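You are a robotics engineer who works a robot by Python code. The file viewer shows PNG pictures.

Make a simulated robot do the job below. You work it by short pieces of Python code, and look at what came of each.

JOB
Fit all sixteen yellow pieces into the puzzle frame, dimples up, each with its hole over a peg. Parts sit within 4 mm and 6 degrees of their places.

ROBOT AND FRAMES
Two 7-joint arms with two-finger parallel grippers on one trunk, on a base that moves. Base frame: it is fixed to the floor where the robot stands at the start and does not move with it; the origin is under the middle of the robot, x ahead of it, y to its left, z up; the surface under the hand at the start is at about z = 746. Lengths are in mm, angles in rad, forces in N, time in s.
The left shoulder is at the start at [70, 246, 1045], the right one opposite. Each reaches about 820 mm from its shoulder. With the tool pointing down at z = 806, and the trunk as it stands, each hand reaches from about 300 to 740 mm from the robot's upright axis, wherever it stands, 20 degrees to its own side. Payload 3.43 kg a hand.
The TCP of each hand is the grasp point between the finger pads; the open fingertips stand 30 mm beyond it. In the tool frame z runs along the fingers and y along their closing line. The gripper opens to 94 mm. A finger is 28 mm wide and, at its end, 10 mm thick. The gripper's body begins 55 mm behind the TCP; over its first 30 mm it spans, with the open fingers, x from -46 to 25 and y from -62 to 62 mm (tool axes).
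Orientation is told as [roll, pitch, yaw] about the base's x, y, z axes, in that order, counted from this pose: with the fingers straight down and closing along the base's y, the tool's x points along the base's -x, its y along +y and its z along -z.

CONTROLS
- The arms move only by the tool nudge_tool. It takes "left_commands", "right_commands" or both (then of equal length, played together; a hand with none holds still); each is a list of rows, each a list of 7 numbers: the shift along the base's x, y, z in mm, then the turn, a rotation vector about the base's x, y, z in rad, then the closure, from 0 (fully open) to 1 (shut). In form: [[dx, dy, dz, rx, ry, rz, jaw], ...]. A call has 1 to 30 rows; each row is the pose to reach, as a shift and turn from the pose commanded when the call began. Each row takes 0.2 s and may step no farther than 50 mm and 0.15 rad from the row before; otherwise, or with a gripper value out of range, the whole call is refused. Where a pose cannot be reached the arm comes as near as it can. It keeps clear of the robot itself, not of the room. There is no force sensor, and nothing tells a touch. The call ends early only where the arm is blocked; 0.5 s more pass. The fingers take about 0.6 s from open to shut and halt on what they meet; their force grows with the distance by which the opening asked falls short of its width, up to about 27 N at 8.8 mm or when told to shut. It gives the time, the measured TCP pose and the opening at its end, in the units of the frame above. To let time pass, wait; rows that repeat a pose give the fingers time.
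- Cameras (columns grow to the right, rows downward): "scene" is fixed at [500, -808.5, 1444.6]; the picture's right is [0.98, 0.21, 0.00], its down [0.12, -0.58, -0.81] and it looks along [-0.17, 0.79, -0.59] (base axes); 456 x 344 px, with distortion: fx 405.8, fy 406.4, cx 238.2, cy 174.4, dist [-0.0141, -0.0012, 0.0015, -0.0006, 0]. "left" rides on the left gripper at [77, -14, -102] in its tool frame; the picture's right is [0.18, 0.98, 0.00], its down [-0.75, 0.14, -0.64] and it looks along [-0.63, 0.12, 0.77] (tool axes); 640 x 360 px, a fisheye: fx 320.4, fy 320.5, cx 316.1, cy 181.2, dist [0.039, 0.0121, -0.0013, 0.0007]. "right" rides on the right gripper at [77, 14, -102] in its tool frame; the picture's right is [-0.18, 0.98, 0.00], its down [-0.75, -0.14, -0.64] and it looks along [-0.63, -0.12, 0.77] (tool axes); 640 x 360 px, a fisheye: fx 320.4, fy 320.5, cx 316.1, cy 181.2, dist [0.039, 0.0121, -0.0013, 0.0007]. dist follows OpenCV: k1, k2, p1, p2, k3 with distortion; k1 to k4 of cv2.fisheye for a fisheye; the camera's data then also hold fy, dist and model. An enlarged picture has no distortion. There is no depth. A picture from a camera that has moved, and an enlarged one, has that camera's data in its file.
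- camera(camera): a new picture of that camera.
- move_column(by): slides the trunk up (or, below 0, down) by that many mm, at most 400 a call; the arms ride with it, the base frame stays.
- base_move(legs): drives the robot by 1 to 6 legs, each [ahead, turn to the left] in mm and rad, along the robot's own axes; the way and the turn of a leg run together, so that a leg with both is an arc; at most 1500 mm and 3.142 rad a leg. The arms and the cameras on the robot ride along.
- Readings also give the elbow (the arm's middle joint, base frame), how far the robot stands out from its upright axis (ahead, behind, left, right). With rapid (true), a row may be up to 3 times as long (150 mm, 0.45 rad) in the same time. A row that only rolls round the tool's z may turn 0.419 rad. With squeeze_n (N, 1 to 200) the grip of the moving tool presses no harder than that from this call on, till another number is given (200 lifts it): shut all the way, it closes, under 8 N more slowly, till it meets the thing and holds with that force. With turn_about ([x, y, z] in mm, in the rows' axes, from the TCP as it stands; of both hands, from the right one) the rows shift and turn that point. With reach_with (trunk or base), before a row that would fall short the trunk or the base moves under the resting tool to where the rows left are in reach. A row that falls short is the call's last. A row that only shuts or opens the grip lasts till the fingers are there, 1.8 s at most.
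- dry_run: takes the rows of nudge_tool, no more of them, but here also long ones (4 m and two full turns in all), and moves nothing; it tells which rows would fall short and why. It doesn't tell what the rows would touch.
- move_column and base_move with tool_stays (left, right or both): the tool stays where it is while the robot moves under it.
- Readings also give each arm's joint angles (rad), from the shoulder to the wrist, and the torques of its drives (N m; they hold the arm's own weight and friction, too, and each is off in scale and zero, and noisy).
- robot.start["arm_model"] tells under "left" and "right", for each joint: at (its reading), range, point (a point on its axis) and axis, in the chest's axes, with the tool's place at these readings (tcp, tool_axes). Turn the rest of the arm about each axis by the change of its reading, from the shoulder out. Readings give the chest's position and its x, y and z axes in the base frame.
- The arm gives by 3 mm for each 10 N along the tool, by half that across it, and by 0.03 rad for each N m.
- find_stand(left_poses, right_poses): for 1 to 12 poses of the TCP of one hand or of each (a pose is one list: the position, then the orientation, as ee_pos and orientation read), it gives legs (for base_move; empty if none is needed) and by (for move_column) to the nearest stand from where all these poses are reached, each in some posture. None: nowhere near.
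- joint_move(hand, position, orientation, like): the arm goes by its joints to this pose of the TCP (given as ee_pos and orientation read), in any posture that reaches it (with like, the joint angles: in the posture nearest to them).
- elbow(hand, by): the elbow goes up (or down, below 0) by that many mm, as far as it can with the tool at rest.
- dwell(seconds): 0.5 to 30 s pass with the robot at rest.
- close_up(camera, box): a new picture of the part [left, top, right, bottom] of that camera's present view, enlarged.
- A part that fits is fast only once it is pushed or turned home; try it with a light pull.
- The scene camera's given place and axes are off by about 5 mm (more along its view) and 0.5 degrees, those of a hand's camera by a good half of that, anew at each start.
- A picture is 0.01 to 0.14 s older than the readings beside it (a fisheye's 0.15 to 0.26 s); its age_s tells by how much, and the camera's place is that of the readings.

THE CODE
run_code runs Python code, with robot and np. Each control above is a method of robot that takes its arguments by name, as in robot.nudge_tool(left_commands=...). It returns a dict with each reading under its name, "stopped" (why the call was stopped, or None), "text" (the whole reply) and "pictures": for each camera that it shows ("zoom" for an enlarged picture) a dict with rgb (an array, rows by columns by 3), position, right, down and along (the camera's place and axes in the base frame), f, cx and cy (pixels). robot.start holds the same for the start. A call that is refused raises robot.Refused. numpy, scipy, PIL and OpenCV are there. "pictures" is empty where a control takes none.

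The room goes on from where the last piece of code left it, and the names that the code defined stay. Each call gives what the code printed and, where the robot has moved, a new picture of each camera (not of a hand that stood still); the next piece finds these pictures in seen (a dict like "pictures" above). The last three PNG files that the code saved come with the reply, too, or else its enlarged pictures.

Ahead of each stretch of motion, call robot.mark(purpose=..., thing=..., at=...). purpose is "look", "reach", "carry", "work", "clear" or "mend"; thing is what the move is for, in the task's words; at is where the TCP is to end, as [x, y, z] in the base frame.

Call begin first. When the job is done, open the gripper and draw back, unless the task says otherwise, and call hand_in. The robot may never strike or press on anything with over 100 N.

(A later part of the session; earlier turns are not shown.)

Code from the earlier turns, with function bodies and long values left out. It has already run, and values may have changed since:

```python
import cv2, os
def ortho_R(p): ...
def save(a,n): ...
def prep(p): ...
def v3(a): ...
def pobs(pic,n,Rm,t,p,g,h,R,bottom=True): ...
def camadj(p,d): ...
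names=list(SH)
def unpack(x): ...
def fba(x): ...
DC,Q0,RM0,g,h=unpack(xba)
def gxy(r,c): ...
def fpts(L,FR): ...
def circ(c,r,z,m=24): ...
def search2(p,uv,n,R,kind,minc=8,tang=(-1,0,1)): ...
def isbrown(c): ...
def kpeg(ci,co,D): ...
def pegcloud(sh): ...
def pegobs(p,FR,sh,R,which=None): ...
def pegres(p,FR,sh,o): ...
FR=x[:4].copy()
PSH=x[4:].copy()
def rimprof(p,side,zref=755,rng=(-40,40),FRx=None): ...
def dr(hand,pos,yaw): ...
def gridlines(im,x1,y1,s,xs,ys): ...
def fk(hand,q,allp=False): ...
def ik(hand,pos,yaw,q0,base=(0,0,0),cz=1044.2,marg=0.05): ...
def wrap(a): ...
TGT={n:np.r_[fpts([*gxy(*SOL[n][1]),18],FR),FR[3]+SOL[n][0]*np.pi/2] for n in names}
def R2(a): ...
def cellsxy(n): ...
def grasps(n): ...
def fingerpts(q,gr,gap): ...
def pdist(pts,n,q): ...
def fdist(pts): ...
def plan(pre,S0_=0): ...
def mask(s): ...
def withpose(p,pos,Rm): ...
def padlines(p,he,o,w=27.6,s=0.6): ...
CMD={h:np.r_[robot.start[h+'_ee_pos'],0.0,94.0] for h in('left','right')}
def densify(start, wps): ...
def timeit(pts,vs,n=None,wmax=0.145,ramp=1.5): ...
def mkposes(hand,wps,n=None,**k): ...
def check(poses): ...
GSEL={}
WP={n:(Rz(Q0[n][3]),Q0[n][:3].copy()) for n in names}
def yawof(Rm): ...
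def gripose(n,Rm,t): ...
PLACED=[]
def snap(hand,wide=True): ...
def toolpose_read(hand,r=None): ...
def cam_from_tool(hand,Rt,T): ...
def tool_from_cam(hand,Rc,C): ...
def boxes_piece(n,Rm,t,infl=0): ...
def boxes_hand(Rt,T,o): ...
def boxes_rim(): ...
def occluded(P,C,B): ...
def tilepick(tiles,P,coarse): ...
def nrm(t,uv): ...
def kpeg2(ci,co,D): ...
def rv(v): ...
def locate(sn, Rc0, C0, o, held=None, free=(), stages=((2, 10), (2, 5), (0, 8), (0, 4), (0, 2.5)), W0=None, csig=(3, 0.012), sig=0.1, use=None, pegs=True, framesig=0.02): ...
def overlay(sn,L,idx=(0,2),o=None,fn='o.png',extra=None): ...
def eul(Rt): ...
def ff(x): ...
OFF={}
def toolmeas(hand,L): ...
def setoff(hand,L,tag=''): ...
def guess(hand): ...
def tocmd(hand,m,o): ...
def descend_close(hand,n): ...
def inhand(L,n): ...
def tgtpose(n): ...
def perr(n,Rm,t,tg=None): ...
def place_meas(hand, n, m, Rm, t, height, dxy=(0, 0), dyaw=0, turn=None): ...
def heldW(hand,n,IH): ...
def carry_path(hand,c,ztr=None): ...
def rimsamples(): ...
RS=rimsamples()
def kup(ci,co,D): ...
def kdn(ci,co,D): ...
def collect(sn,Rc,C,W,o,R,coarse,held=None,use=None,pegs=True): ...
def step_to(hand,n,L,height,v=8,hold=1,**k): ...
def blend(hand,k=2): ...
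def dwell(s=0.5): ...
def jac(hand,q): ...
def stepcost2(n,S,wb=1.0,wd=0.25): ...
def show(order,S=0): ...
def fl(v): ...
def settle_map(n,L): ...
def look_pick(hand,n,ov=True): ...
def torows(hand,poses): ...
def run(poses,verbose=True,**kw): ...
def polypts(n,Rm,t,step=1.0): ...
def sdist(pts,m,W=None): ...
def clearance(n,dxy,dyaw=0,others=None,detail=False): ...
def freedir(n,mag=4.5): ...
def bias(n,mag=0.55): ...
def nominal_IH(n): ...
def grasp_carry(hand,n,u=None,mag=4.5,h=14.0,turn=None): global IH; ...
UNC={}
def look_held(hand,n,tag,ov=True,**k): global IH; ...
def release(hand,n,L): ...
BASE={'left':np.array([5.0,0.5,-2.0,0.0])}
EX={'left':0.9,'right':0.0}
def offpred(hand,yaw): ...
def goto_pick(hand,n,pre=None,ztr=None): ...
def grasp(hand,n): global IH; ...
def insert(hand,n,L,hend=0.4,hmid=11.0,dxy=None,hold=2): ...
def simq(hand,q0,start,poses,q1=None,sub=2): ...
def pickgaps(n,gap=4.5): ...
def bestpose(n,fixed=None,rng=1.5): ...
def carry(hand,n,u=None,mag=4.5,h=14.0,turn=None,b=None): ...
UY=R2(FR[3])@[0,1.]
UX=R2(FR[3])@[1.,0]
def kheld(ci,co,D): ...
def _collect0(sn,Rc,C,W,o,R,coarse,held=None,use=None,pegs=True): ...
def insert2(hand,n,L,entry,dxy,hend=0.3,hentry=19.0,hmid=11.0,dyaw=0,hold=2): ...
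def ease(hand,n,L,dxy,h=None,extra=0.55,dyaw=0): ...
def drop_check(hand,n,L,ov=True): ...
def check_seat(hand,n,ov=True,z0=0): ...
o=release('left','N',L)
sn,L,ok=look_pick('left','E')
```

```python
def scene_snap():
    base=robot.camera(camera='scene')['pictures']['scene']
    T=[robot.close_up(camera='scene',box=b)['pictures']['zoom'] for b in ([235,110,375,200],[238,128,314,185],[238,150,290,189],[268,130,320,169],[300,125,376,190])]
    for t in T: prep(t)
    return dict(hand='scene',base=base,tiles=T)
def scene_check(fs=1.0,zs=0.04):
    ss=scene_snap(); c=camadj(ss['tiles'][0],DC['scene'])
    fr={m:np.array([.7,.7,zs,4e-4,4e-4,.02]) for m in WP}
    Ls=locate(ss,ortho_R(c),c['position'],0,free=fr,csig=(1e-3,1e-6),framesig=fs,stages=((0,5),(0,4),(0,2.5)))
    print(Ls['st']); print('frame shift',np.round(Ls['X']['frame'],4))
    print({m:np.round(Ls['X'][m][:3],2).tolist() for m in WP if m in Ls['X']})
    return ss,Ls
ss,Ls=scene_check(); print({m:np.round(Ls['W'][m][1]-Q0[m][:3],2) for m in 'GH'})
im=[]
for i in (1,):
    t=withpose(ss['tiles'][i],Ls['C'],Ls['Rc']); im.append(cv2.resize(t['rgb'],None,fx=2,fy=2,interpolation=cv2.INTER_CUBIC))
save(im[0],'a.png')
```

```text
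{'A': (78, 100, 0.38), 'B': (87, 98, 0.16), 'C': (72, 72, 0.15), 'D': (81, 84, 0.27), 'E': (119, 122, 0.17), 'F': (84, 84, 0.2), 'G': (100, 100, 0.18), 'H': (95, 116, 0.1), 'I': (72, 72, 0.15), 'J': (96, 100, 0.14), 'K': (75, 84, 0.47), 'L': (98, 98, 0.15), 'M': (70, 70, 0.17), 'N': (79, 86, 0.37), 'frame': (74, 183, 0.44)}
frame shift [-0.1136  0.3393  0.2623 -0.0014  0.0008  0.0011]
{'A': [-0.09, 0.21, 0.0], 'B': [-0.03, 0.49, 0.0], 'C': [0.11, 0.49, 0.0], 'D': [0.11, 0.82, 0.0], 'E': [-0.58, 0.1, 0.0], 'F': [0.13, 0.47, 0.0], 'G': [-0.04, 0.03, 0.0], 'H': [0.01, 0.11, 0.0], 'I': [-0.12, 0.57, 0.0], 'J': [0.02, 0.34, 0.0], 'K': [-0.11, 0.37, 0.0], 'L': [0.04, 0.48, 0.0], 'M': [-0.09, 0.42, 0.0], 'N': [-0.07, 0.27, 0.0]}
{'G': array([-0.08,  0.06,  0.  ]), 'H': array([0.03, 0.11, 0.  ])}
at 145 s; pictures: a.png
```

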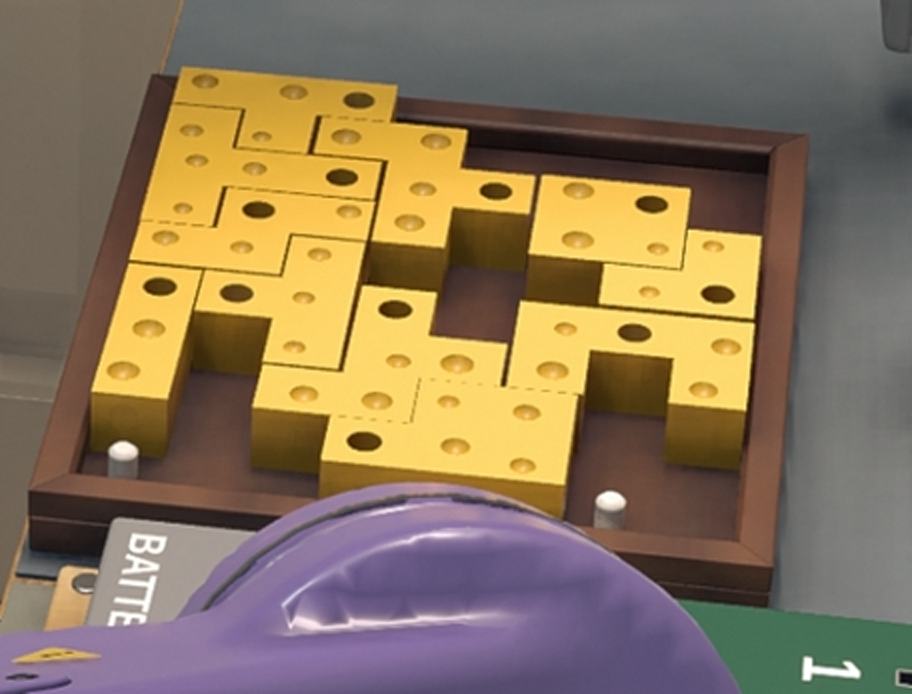

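```python
FR[2]+=0.23; PSH[1]-=0.23; RS[:,2]-=0.23
for m in PLACED: WP[m]=(WP[m][0],WP[m][1]+[0,0,0.23]); UNC[m]=max(UNC.get(m,.15),0.35)
for n in names: TGT[n][2]+=0.23
sn,L,ok=look_pick('left','E',ov=False)
c_,dx=bestpose('E',np.array([0,-4.0])); print(c_,dx)
OFF['left'][2]=-2.4
grasp('left','E'); r=carry('left','E',u=-UY,h=22,b=UX*dx)
sn,L=look_held('left','E','E1')
```

```text
{'D': (44, 44, 0.15), 'E': (122, 122, 0.11), 'G': (24, 36, 0.04), 'I': (48, 48, 0.08), 'L': (42, 42, 0.1), 'M': (19, 19, 0.06), 'frame': (49, 81, 0.47)}
 Epick tool [539.96 381.9  798.83] yaw 95.40 tilt [0.0018 0.0014] | meas-cmd [ 5.04  1.01 -0.93] -0.0002 | meas-read [ 3.56  0.   -2.67] -0.0010
 piece moved [-0.31 -0.09 -0.  ] -0.02
0.7680962730347005 -0.29999999999999893
 grip 58.5 of 59.0
left 18 rows t 150.6 cmd [341.65 165.21 814.63   0.04  49.  ] read [342.5, 164.2, 813.4] [0.004, -0.001, 0.039] 58.5 q [2.733, 0.075, 0.316, 2.393, -0.367, -0.487, 0.88] cz 1043.8
{'A': (98, 98, 0.12), 'B': (50, 50, 0.22), 'C': (50, 57, 0.06), 'D': (84, 84, 0.13), 'E': (97, 98, 0.06), 'F': (19, 19, 0.19), 'J': (15, 15, 0.35), 'K': (57, 57, 0.07), 'L': (41, 41, 0.08), 'N': (36, 37, 0.09), 'frame': (58, 94, 0.49)}
 E1 tool [344.95 165.5  812.07] yaw 2.36 tilt [0.0007 0.0059] | meas-cmd [ 3.3   0.29 -2.56] 0.0044 | meas-read [ 2.45  1.3  -1.33] 0.0021
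 placed {'K': (-0.3, -0.17, 0.0), 'A': (-0.84, -0.51, 0.51), 'F': (-0.34, -0.36, 0.22), 'L': (-0.15, -0.01, 0.18), 'B': (0.19, -0.64, -0.18), 'C': (-0.09, -0.85, -0.06), 'D': (-1.1, -0.67, 0.31), 'J': (0.73, -0.23, 0.11), 'N': (-0.35, -0.08, 0.05)}
 in hand: grip centre (tool) [ 0.13  0.09 24.57] depth 5.43 rot [ 0.14 -0.09  0.02]
 piece error xy [-1.15 -4.63] height 20.78 yaw 0.23 deg tilt [0.24 0.11] bias [-0.35 -0.43] gaps {'F': 2.17, 'B': 2.42, 'C': -0.36, 'N': 1.92}
at 151 s; pictures: scene, left, o.png
```

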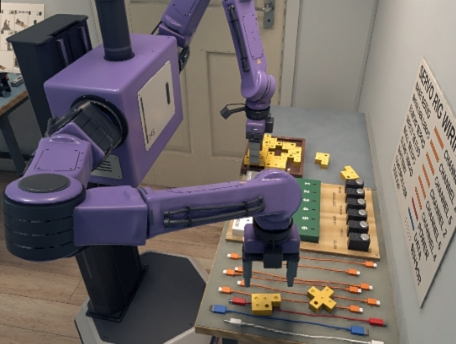

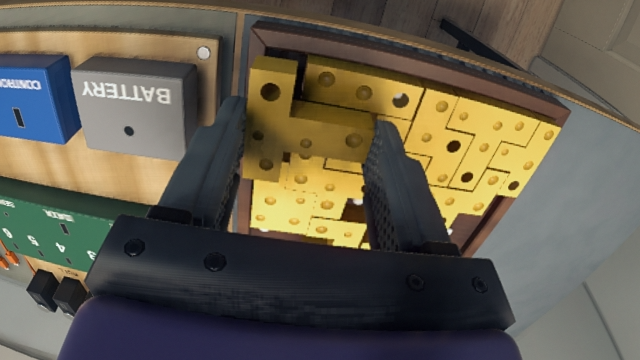

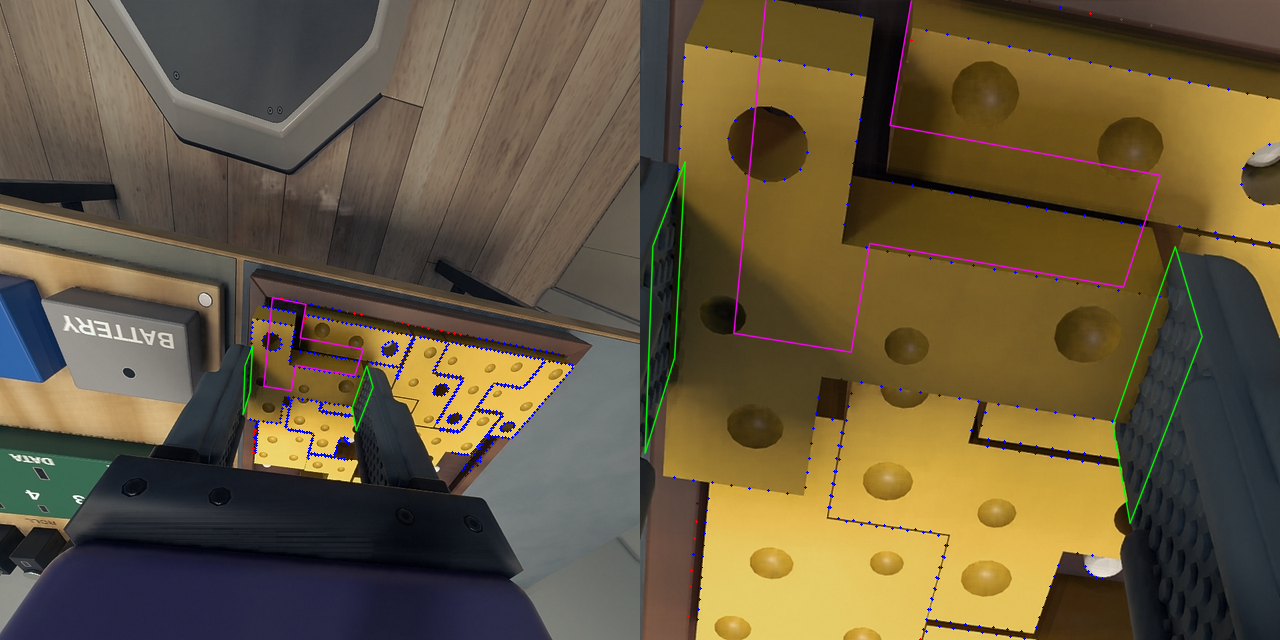

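```python
from scipy.optimize import minimize
def center(n,e,free_axes=(0,),yaw=True,rng=2.5):
    U=[UX,UY]
    def pose(x):
        d=e[:2].copy()
        for i,a in enumerate(free_axes): d=d+U[a]*x[i]
        return d,(e[3]+x[-1]/40 if yaw else e[3])
    nb=[m for m in PLACED if m!=n and clearance(n,e[:2],e[3],others=[m])<6]
    f=lambda x:-clearance(n,*pose(x),others=nb)+0.01*np.sum(np.square(x))
    k=len(free_axes)+1
    r=minimize(f,np.zeros(k),method='Nelder-Mead',options=dict(xatol=0.02,fatol=0.005,initial_simplex=np.vstack([np.zeros(k),0.7*np.eye(k)])))
    d,y=pose(r.x); print(' best',np.round(d,2),'yaw %.2f'%np.degrees(y),clearance(n,d,y,detail=True)); return d,y
e=perr('E',*L['W']['E']); d,y=center('E',e)
r=run({'left':step_to('left','E',L,19.3,v=4,hold=2,dxy=d+UY*1.0,dyaw=y)})
sn,L=look_held('left','E','E2')
```

```text
best [-0.08 -4.59] yaw -0.08 {'F': 0.9, 'B': 1.33, 'C': 0.9, 'N': 0.9}
 step [ 1.08   1.039 -1.482 -0.005]
left 4 rows t 151.4 cmd [342.73 166.25 813.15   0.03  49.  ] read [343.6, 167.7, 815.1] [0.004, 0.0, 0.031] 58.5 q [2.73, 0.08, 0.311, 2.389, -0.372, -0.489, 0.869] cz 1043.9
{'A': (99, 99, 0.11), 'B': (48, 48, 0.22), 'C': (64, 72, 0.07), 'D': (84, 84, 0.15), 'E': (95, 98, 0.06), 'F': (19, 19, 0.13), 'J': (16, 16, 0.14), 'K': (58, 58, 0.08), 'L': (41, 41, 0.07), 'N': (36, 37, 0.09), 'frame': (63, 95, 0.35)}
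 E2 tool [346.11 166.94 811.97] yaw 1.85 tilt [ 0.0023 -0.0019] | meas-cmd [ 3.38  0.69 -1.18] 0.0010 | meas-read [ 2.51 -0.76 -3.13] 0.0014
 placed {'K': (-0.35, -0.22, 0.03), 'A': (-0.89, -0.57, 0.53), 'F': (-0.41, -0.35, 0.29), 'L': (-0.21, -0.04, 0.21), 'B': (0.14, -0.67, -0.2), 'C': (-0.13, -0.91, -0.03), 'D': (-1.16, -0.73, 0.32), 'J': (0.62, -0.31, 0.38), 'N': (-0.4, -0.1, 0.07)}
 in hand: grip centre (tool) [ 0.13  0.09 24.57] depth 5.43 rot [ 0.16 -0.1   0.03]
 piece error xy [ 0.26 -3.12] height 20.68 yaw -0.28 deg tilt [-0.21  0.02] bias [-0.35 -0.43] gaps {'F': 0.32, 'B': 0.85, 'C': 1.32, 'N': 0.47}
at 151 s; pictures: scene, o.png
```

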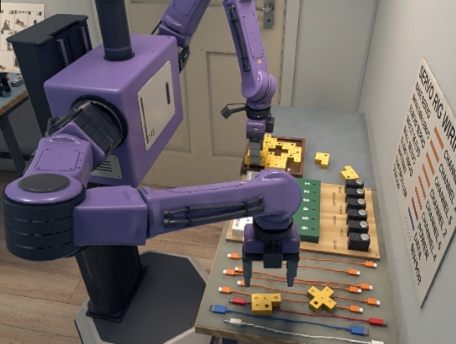

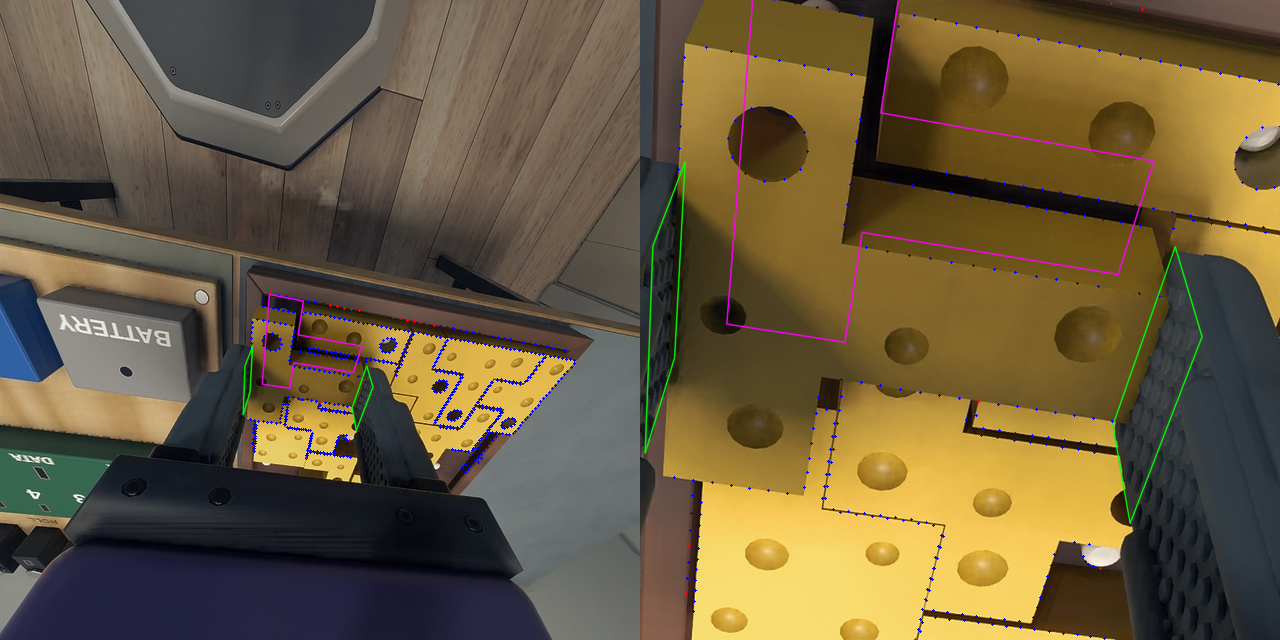

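```python
e=perr('E',*L['W']['E']); OFF['left'][2]=-1.7
r=run({'left':step_to('left','E',L,17.2,v=3,hold=2,dxy=e[:2]+UY*0.8-UX*0.15,dyaw=e[3]+0.001)})
sn,L=look_held('left','E','E3')
```

```text
step [-0.187  0.794 -2.956  0.001]
left 4 rows t 152.3 cmd [342.54 167.04 810.19   0.03  49.  ] read [343.8, 166.0, 812.3] [0.003, -0.006, 0.029] 58.5 q [2.723, 0.073, 0.309, 2.389, -0.377, -0.476, 0.869] cz 1043.9
{'A': (100, 100, 0.11), 'B': (50, 50, 0.2), 'C': (64, 72, 0.07), 'D': (84, 84, 0.09), 'E': (94, 98, 0.06), 'F': (18, 19, 0.1), 'J': (15, 15, 0.3), 'K': (58, 58, 0.07), 'L': (42, 42, 0.08), 'N': (35, 36, 0.06), 'frame': (65, 97, 0.46)}
 E3 tool [346.29 166.95 809.45] yaw 1.78 tilt [ 0.0023 -0.0036] | meas-cmd [ 3.75 -0.09 -0.74] -0.0014 | meas-read [ 2.49  0.95 -2.85] 0.0020
 placed {'K': (-0.4, -0.24, 0.01), 'A': (-0.93, -0.59, 0.51), 'F': (-0.49, -0.39, 0.28), 'L': (-0.24, -0.06, 0.21), 'B': (0.07, -0.7, -0.19), 'C': (-0.2, -0.91, -0.06), 'D': (-1.18, -0.74, 0.32), 'J': (0.56, -0.16, 0.31), 'N': (-0.47, -0.15, 0.05)}
 in hand: grip centre (tool) [ 0.13  0.09 24.58] depth 5.42 rot [ 0.14 -0.1   0.02]
 piece error xy [ 0.51 -3.1 ] height 18.15 yaw -0.35 deg tilt [-0.31  0.  ] bias [-0.35 -0.43] gaps {'F': -0.07, 'B': 0.51, 'C': 1.67, 'N': 0.15}
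at 152 s; pictures: scene, o.png
```

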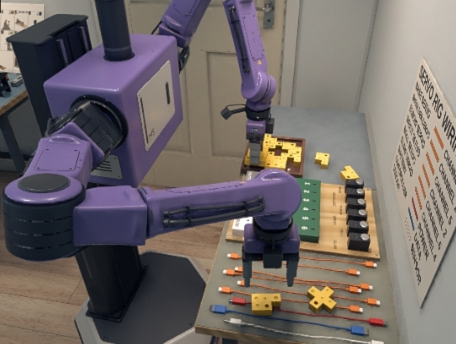

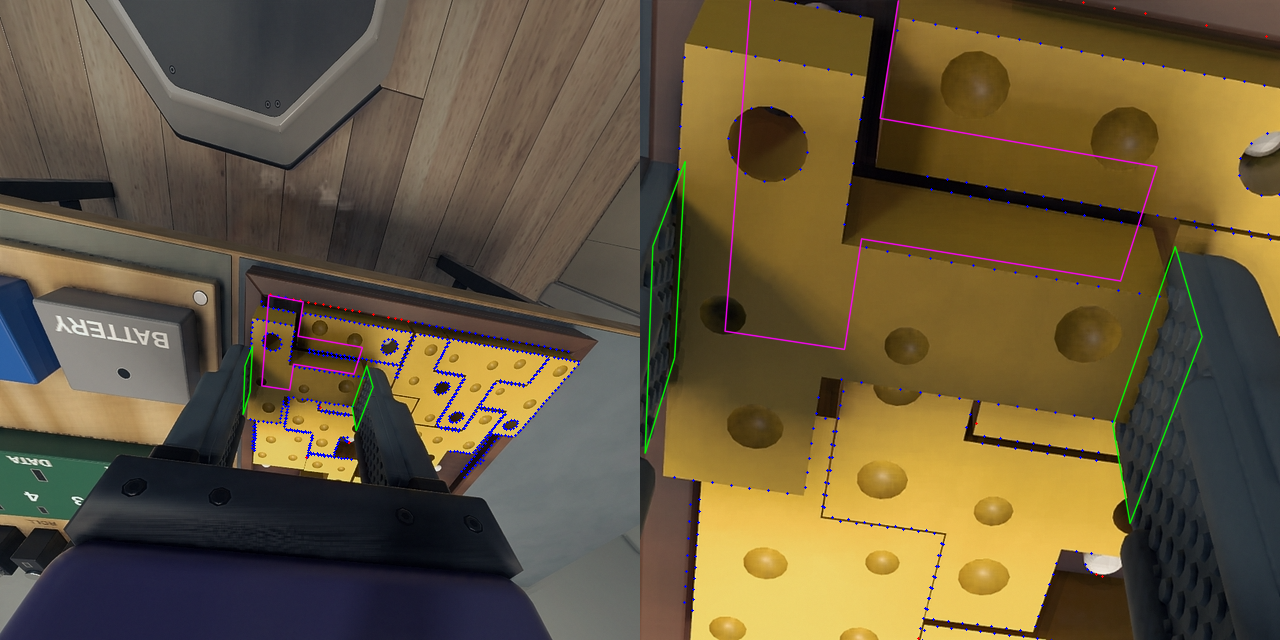

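```python
c=CMD['left']+np.r_[-UX*1.0+UY*0.2,-0.4,0.004,0]
r=run({'left':np.array([c,c,c])})
sn,L=look_held('left','E','E4')
```

```text
left 3 rows t 153.1 cmd [341.53 167.21 809.79   0.04  49.  ] read [342.4, 166.7, 810.6] [0.002, 0.003, 0.039] 58.5 q [2.717, 0.077, 0.305, 2.388, -0.372, -0.48, 0.869] cz 1043.8
{'A': (97, 97, 0.1), 'B': (52, 53, 0.23), 'C': (45, 51, 0.07), 'D': (84, 84, 0.12), 'E': (83, 83, 0.08), 'F': (13, 13, 0.04), 'J': (15, 15, 0.28), 'K': (56, 56, 0.08), 'L': (39, 39, 0.14), 'N': (34, 34, 0.1), 'frame': (79, 94, 0.18)}
 E4 tool [344.91 167.76 808.31] yaw 2.11 tilt [0.0008 0.002 ] | meas-cmd [ 3.38  0.55 -1.48] 0.0004 | meas-read [ 2.51  1.06 -2.29] -0.0022
 placed {'K': (-0.51, -0.21, -0.06), 'A': (-1.0, -0.56, 0.45), 'L': (-0.24, -0.06, 0.17), 'B': (-0.05, -0.74, -0.26), 'C': (-0.41, -0.86, -0.17), 'D': (-1.18, -0.73, 0.28), 'J': (0.59, -0.09, 0.55), 'N': (-0.61, -0.19, -0.0)}
 in hand: grip centre (tool) [ 0.14  0.09 24.55] depth 5.45 rot [ 0.14 -0.09  0.02]
 piece error xy [-1.07 -2.36] height 17.04 yaw -0.02 deg tilt [0.02 0.09] bias [-0.35 -0.43] gaps {'F': 1.7, 'B': 1.97, 'C': 0.28, 'N': 1.54}
at 153 s; pictures: scene, o.png
```

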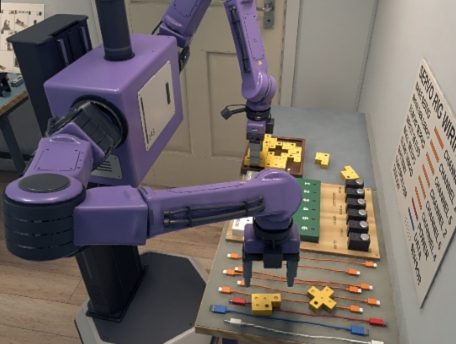

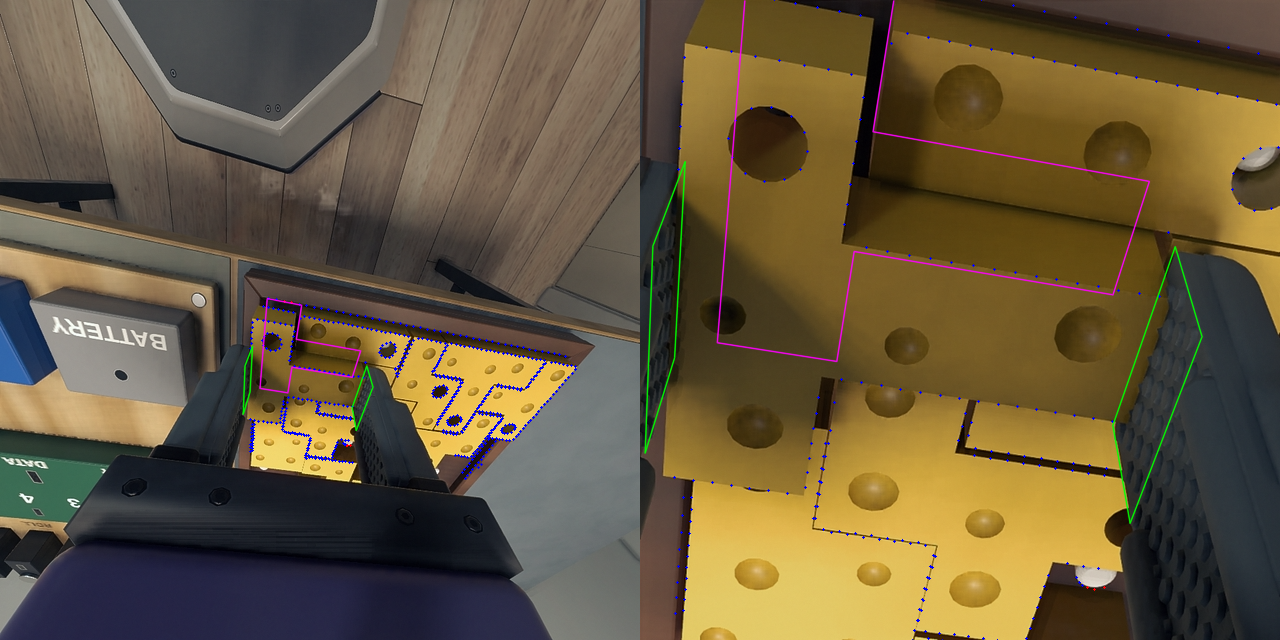

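```python
r=insert('left','E',L,dxy=(-0.5,-0.5),hend=6.9)
sn,L=look_held('left','E','E5')
```

```text
insert [[0.1, 0.2, -0.7], [0.3, 0.9, -2.9], [0.5, 1.6, -5.4], [0.6, 1.9, -8.8], [0.6, 1.9, -10.1]]
left 7 rows t 154.5 cmd [342.1  169.07 799.65   0.04  49.  ] read [344.1, 168.7, 801.8] [0.003, 0.001, 0.037] 58.5 q [2.688, 0.058, 0.295, 2.382, -0.389, -0.443, 0.862] cz 1043.9
{'A': (96, 96, 0.09), 'B': (38, 40, 0.18), 'C': (57, 58, 0.06), 'D': (84, 84, 0.11), 'E': (75, 82, 0.08), 'F': (15, 15, 0.04), 'K': (55, 55, 0.07), 'L': (39, 39, 0.14), 'N': (33, 35, 0.11), 'frame': (73, 89, 0.13)}
 E5 tool [345.79 169.23 798.99] yaw 2.01 tilt [0.0021 0.0013] | meas-cmd [ 3.68  0.16 -0.66] -0.0018 | meas-read [ 1.69  0.53 -2.81] -0.0020
 placed {'K': (-0.55, -0.19, -0.1), 'A': (-1.02, -0.54, 0.41), 'F': (-0.6, -0.44, 0.08), 'L': (-0.27, -0.07, 0.13), 'B': (-0.14, -0.74, -0.27), 'C': (-0.48, -0.83, -0.2), 'D': (-1.18, -0.71, 0.23), 'N': (-0.71, -0.21, -0.13)}
 in hand: grip centre (tool) [ 0.13  0.09 24.57] depth 5.43 rot [ 0.14 -0.11  0.02]
 piece error xy [-0.17 -0.84] height 7.69 yaw -0.12 deg tilt [-0.04  0.02] bias [-0.35 -0.43] gaps {'F': 0.52, 'B': 0.91, 'C': 0.97, 'N': 0.48}
at 155 s; pictures: scene, left, o.png
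```

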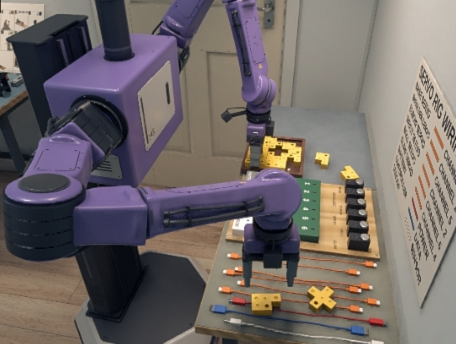

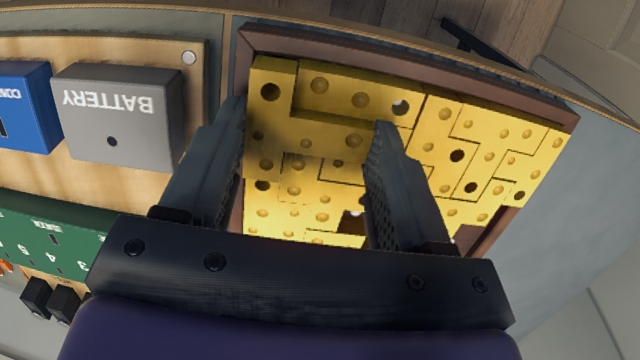

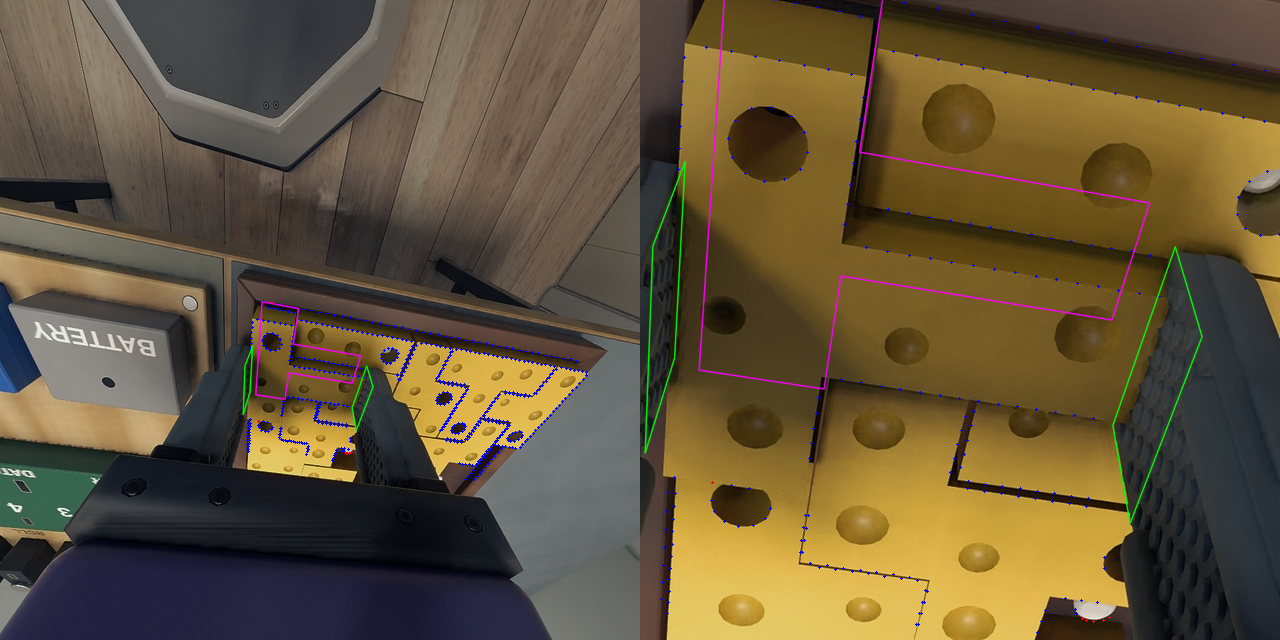

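```python
sn,L,ok=drop_check('left','E',L); print(ok)
```

```text
{'A': (94, 94, 0.06), 'B': (64, 66, 0.16), 'C': (63, 65, 0.07), 'D': (84, 84, 0.1), 'E': (100, 100, 0.06), 'F': (27, 30, 0.07), 'K': (53, 53, 0.07), 'L': (35, 35, 0.11), 'N': (51, 53, 0.17), 'frame': (74, 91, 0.13)}
 Erel tool [345.92 169.19 798.67] yaw 1.99 tilt [0.0022 0.001 ] | meas-cmd [ 3.82  0.11 -0.98] -0.0020 | meas-read [ 1.62  0.49 -2.83] -0.0022
 released: xy [-0.73 -0.83] height 0.28 yaw -0.30 tilt [0.01 0.08]
True
at 155 s; pictures: scene, left, o.png
```

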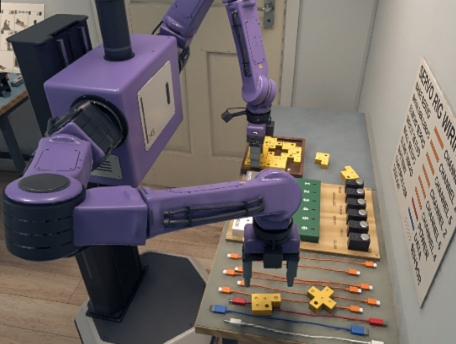

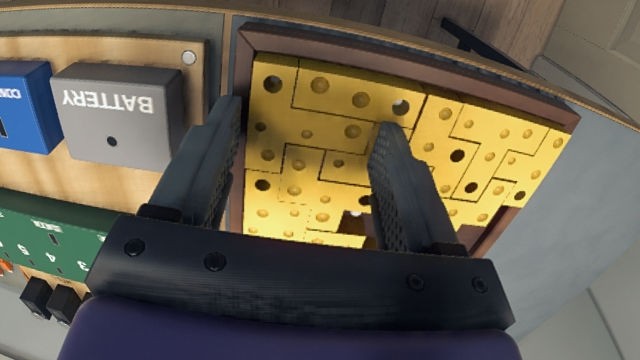

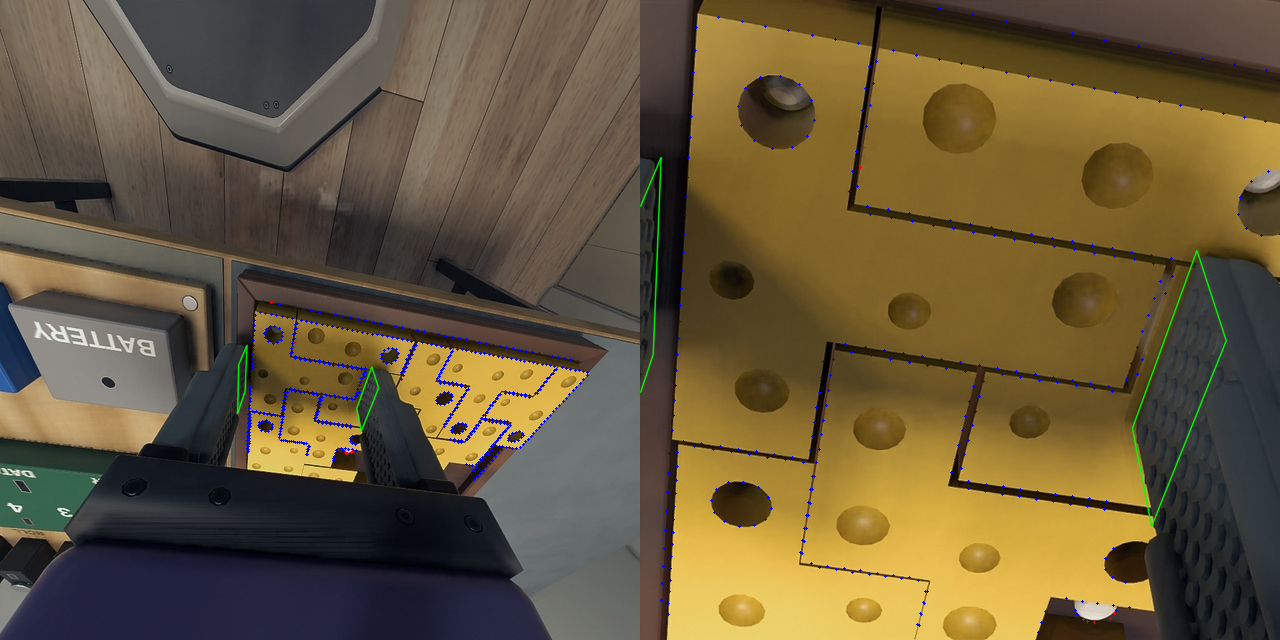

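```python
BASE['left']=np.array([4.68,0.75,-1.5,-0.002]); EX['left']=0.7
def shrink(hand,k=0.35):
    mu=offpred(hand,CMD[hand][3]); OFF[hand]=mu+k*(OFF[hand]-mu)
r=goto_pick('left','G')
sn,L,ok=look_pick('left','G'); print(GSEL['G'],pickgaps('G'),fdist(fingerpts(Q0['G'],GSEL['G'],4.5)))
```

```text
left 16 rows t 158.6 cmd [533.76 239.42 799.56   1.51  48.  ] read [534.9, 240.1, 800.7] [0.0, 0.003, 1.508] 48.5 q [2.349, -0.035, -0.01, 1.649, 0.265, -0.815, 1.698] cz 1045.4
{'A': (72, 76, 0.24), 'B': (87, 87, 0.2), 'C': (24, 24, 0.18), 'D': (68, 72, 0.39), 'E': (19, 19, 0.16), 'F': (79, 79, 0.15), 'G': (98, 100, 0.1), 'H': (108, 108, 0.08), 'I': (64, 66, 0.12), 'J': (94, 100, 0.33), 'K': (47, 49, 0.45), 'L': (92, 98, 0.19), 'M': (60, 60, 0.09), 'N': (69, 69, 0.22), 'frame': (67, 105, 0.42)}
 Gpick tool [538.87 239.03 799.17] yaw 86.38 tilt [0.0035 0.0026] | meas-cmd [ 5.11 -0.39 -0.39] 0.0021 | meas-read [ 3.97 -1.07 -1.53] -0.0004
 piece moved [ 0.03 -0.03 -0.  ] 0.07
{'k': 1, 'c': array([-10., -16.]), 'w': 39.0, 'ov': 27.5, 'off': 0.0, 'u': -16.0, 'offy': 2.000000000000001, 'pick': 0, 'place': 8704, 'y1': 1.5035473263593833, 'y2': -1.5340433445299997, 'cost': 0.16487953354446916, 'drop': True} {} 19.259741287169163
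at 159 s; pictures: scene, left, o.png
```

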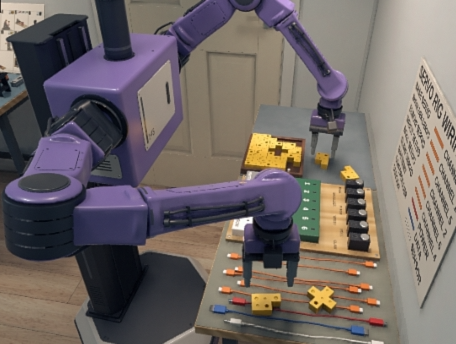

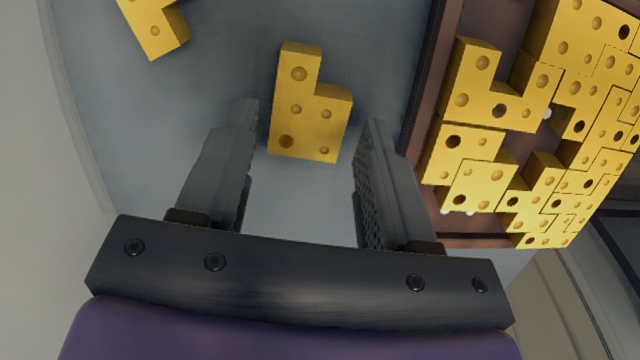

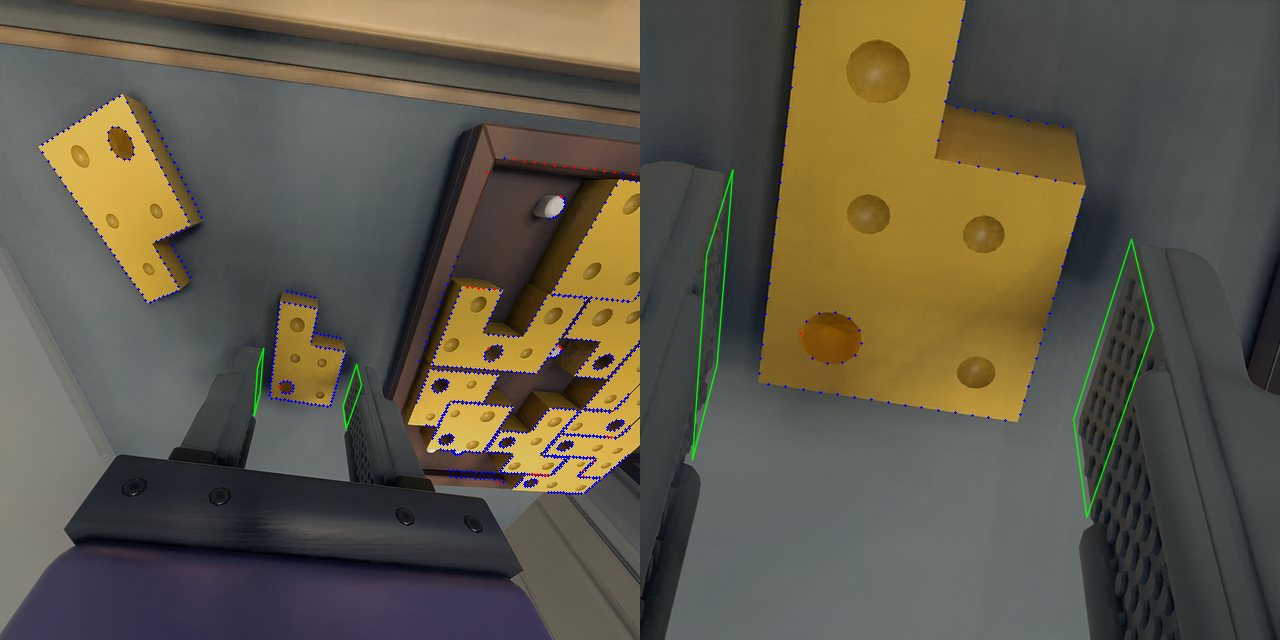

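```python
shrink('left',0.5); OFF['left'][2]=-2.0
for m in PLACED: UNC[m]=0.4
grasp('left','G'); r=carry('left','G',u=-UY,h=23,b=UX*0.65)
sn,L=look_held('left','G','G1')
```

```text
grip 38.7 of 39.0
left 28 rows t 166.2 cmd [452.02 164.32 815.43  -1.53  29.  ] read [454.1, 164.1, 816.0] [0.005, -0.001, -1.527] 38.7 q [2.354, 0.456, 0.545, 1.981, -0.745, -0.988, -0.33] cz 1044.5
{'A': (28, 28, 0.1), 'B': (98, 98, 0.14), 'C': (72, 72, 0.05), 'E': (100, 100, 0.06), 'F': (84, 84, 0.05), 'G': (68, 68, 0.07), 'H': (122, 122, 0.05), 'I': (65, 65, 0.14), 'J': (89, 89, 0.11), 'K': (74, 74, 0.08), 'L': (50, 50, 0.09), 'M': (70, 70, 0.1), 'N': (59, 61, 0.23), 'frame': (6, 19, 0.27)}
 G1 tool [457.77 166.08 813.55] yaw -87.60 tilt [ 0.0052 -0.0012] | meas-cmd [ 5.76  1.76 -1.88] 0.0031 | meas-read [ 3.67  1.98 -2.45] -0.0019
 placed {'K': (-0.32, -0.17, -0.11), 'A': (-0.8, -0.54, 0.5), 'F': (-0.51, -0.34, 0.07), 'L': (-0.17, -0.09, 0.09), 'B': (-0.05, -0.64, -0.29), 'C': (-0.25, -0.8, -0.22), 'I': (0.46, 0.79, -0.17), 'M': (0.1, 0.78, -0.0), 'J': (0.51, -0.63, 0.02), 'N': (-0.71, -0.04, -0.05), 'E': (-0.36, -0.69, -0.26)}
 in hand: grip centre (tool) [ 0.7  -0.03 24.56] depth 5.44 rot [ 0.08 -0.09  0.27]
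 piece error xy [ 2.06 -3.53] height 22.25 yaw 0.02 deg tilt [-0.22  0.15] bias [ 0.35 -0.43] gaps {'J': -0.42, 'N': 3.61}
at 166 s; pictures: scene, left, o.png
```

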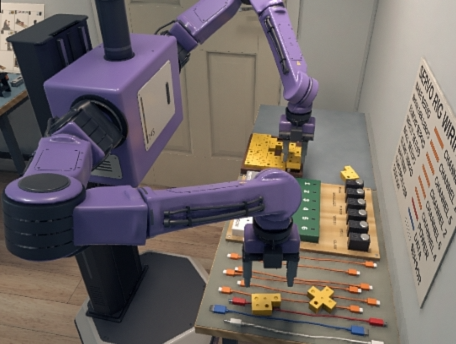

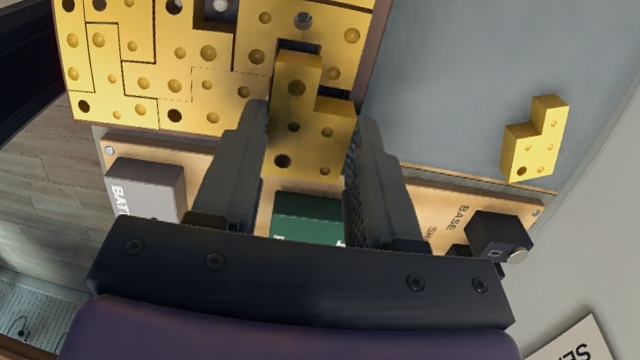

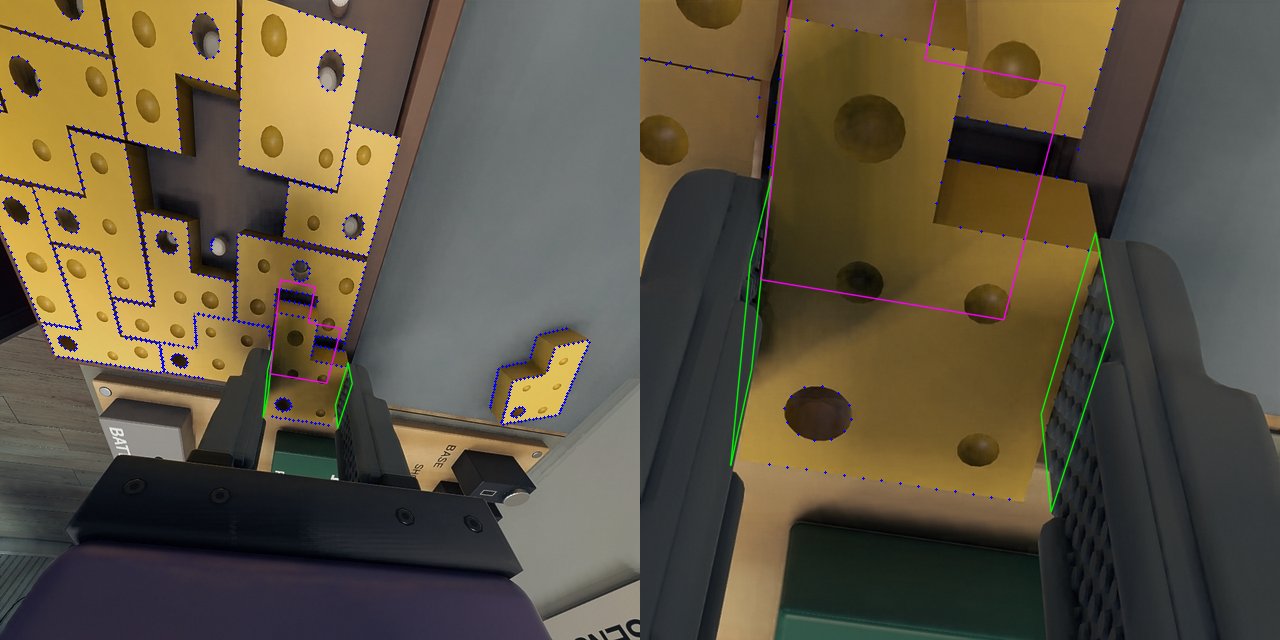

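```python
def enter(hand,n,L,d,y,h1=19.6,h2=16.6,d2=None):
    m,_=toolmeas(hand,L); f=lambda h,b:tocmd(hand,place_meas(hand,n,m,*L['W'][n],h,dxy=np.array(b,float),dyaw=y),CMD[hand][4])
    p=mkposes(hand,[(f(h1,d),3.0,0.3),(f(h2,d if d2 is None else d2),2.0,0)],ramp=0.6)
    print(' enter',np.round(p[:,:3]-CMD[hand][:3],1).tolist())
    return run({hand:np.vstack([p]+[p[-1]]*2)})
e=perr('G',*L['W']['G']); d,y=center('G',e); shrink('left')
r=enter('left','G',L,d+UY*0.7,y,d2=d+UY*1.2)
sn,L=look_held('left','G','G2')
```

```text
best [ 0.64 -3.59] yaw 0.02 {'J': 1.0, 'N': 2.19}
 enter [[-0.2, 0.3, -1.0], [-0.7, 0.9, -3.4], [-0.7, 1.2, -5.2], [-0.7, 1.4, -5.9]]
left 6 rows t 167.4 cmd [451.27 165.67 809.53  -1.53  29.  ] read [453.2, 165.1, 811.5] [0.005, -0.001, -1.527] 38.7 q [2.346, 0.452, 0.538, 1.984, -0.759, -0.972, -0.328] cz 1044.5
{'A': (25, 25, 0.06), 'B': (98, 98, 0.13), 'C': (72, 72, 0.05), 'E': (100, 100, 0.05), 'F': (84, 84, 0.05), 'G': (67, 68, 0.08), 'H': (122, 122, 0.07), 'I': (63, 63, 0.13), 'J': (86, 86, 0.12), 'K': (70, 71, 0.07), 'L': (49, 49, 0.06), 'M': (70, 70, 0.11), 'N': (56, 56, 0.22), 'frame': (5, 24, 0.83)}
 G2 tool [456.08 166.48 808.14] yaw -87.57 tilt [ 0.0051 -0.0009] | meas-cmd [ 4.81  0.81 -1.39] 0.0005 | meas-read [ 2.88  1.38 -3.36] -0.0013
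 placed {'K': (-0.29, -0.17, -0.11), 'A': (-0.76, -0.53, 0.48), 'F': (-0.48, -0.33, 0.07), 'L': (-0.14, -0.09, 0.08), 'B': (-0.03, -0.64, -0.3), 'C': (-0.22, -0.79, -0.23), 'I': (0.48, 0.8, -0.16), 'M': (0.11, 0.78, -0.01), 'J': (0.54, -0.63, 0.01), 'N': (-0.68, -0.03, -0.05), 'E': (-0.33, -0.68, -0.27)}
 in hand: grip centre (tool) [ 0.68 -0.02 24.58] depth 5.42 rot [ 0.12 -0.08  0.28]
 piece error xy [ 0.35 -3.14] height 16.82 yaw 0.05 deg tilt [-0.18  0.13] bias [ 0.35 -0.43] gaps {'J': 0.69, 'N': 1.88}
at 167 s; pictures: scene, left, o.png
```

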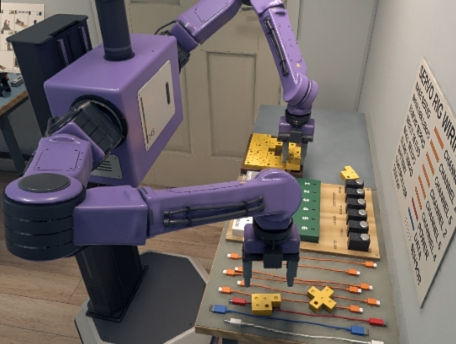

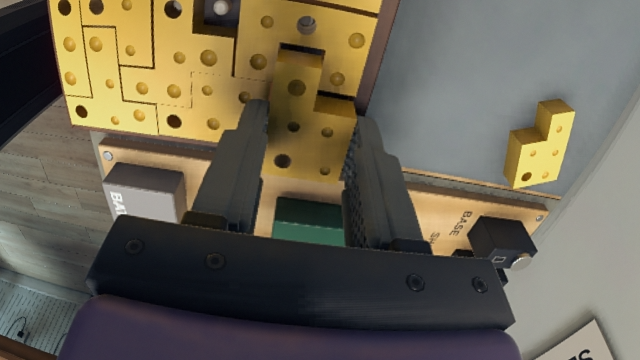

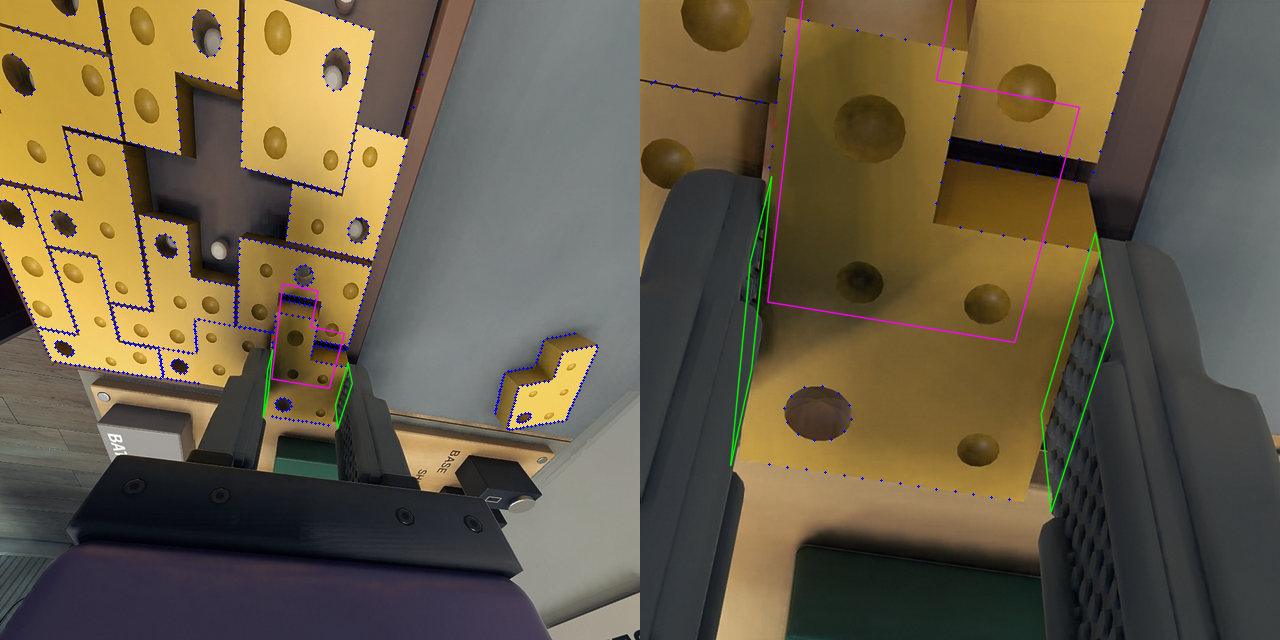

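```python
r=insert('left','G',L,dxy=(0.25,-0.3),hend=6.7)
sn,L=look_held('left','G','G3')
```

```text
insert [[-0.0, 0.4, -0.7], [-0.0, 1.4, -2.8], [-0.1, 2.5, -5.2], [-0.1, 2.8, -8.7], [-0.1, 2.8, -10.1]]
left 7 rows t 168.9 cmd [451.17 168.5  799.41  -1.53  29.  ] read [453.7, 168.7, 800.5] [0.005, -0.001, -1.527] 38.7 q [2.325, 0.449, 0.524, 1.981, -0.785, -0.944, -0.332] cz 1044.6
{'A': (23, 23, 0.06), 'B': (98, 98, 0.13), 'C': (72, 72, 0.04), 'E': (100, 100, 0.06), 'F': (84, 84, 0.05), 'G': (51, 54, 0.05), 'H': (122, 122, 0.07), 'I': (64, 64, 0.13), 'J': (67, 67, 0.1), 'K': (62, 63, 0.06), 'L': (50, 50, 0.08), 'M': (70, 70, 0.09), 'N': (52, 52, 0.21), 'frame': (16, 32, 0.8)}
 G3 tool [455.99 169.65 797.84] yaw -87.59 tilt [ 0.0048 -0.0004] | meas-cmd [ 4.82  1.15 -1.57] 0.0010 | meas-read [ 2.29  0.95 -2.66] -0.0017
 placed {'K': (-0.26, -0.16, -0.11), 'A': (-0.73, -0.51, 0.47), 'F': (-0.45, -0.33, 0.05), 'L': (-0.1, -0.08, 0.06), 'B': (-0.01, -0.64, -0.32), 'C': (-0.2, -0.77, -0.24), 'I': (0.54, 0.81, -0.16), 'M': (0.15, 0.77, 0.01), 'J': (0.58, -0.63, 0.03), 'N': (-0.66, -0.05, -0.11), 'E': (-0.32, -0.66, -0.28)}
 in hand: grip centre (tool) [ 0.63 -0.03 24.67] depth 5.33 rot [ 0.12 -0.19  0.27]
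 piece error xy [ 0.25 -0.02] height 6.44 yaw 0.03 deg tilt [-0.16  0.2 ] bias [ 0.35 -0.43] gaps {'J': 0.38, 'N': 1.87}
at 169 s; pictures: scene, left, o.png
```

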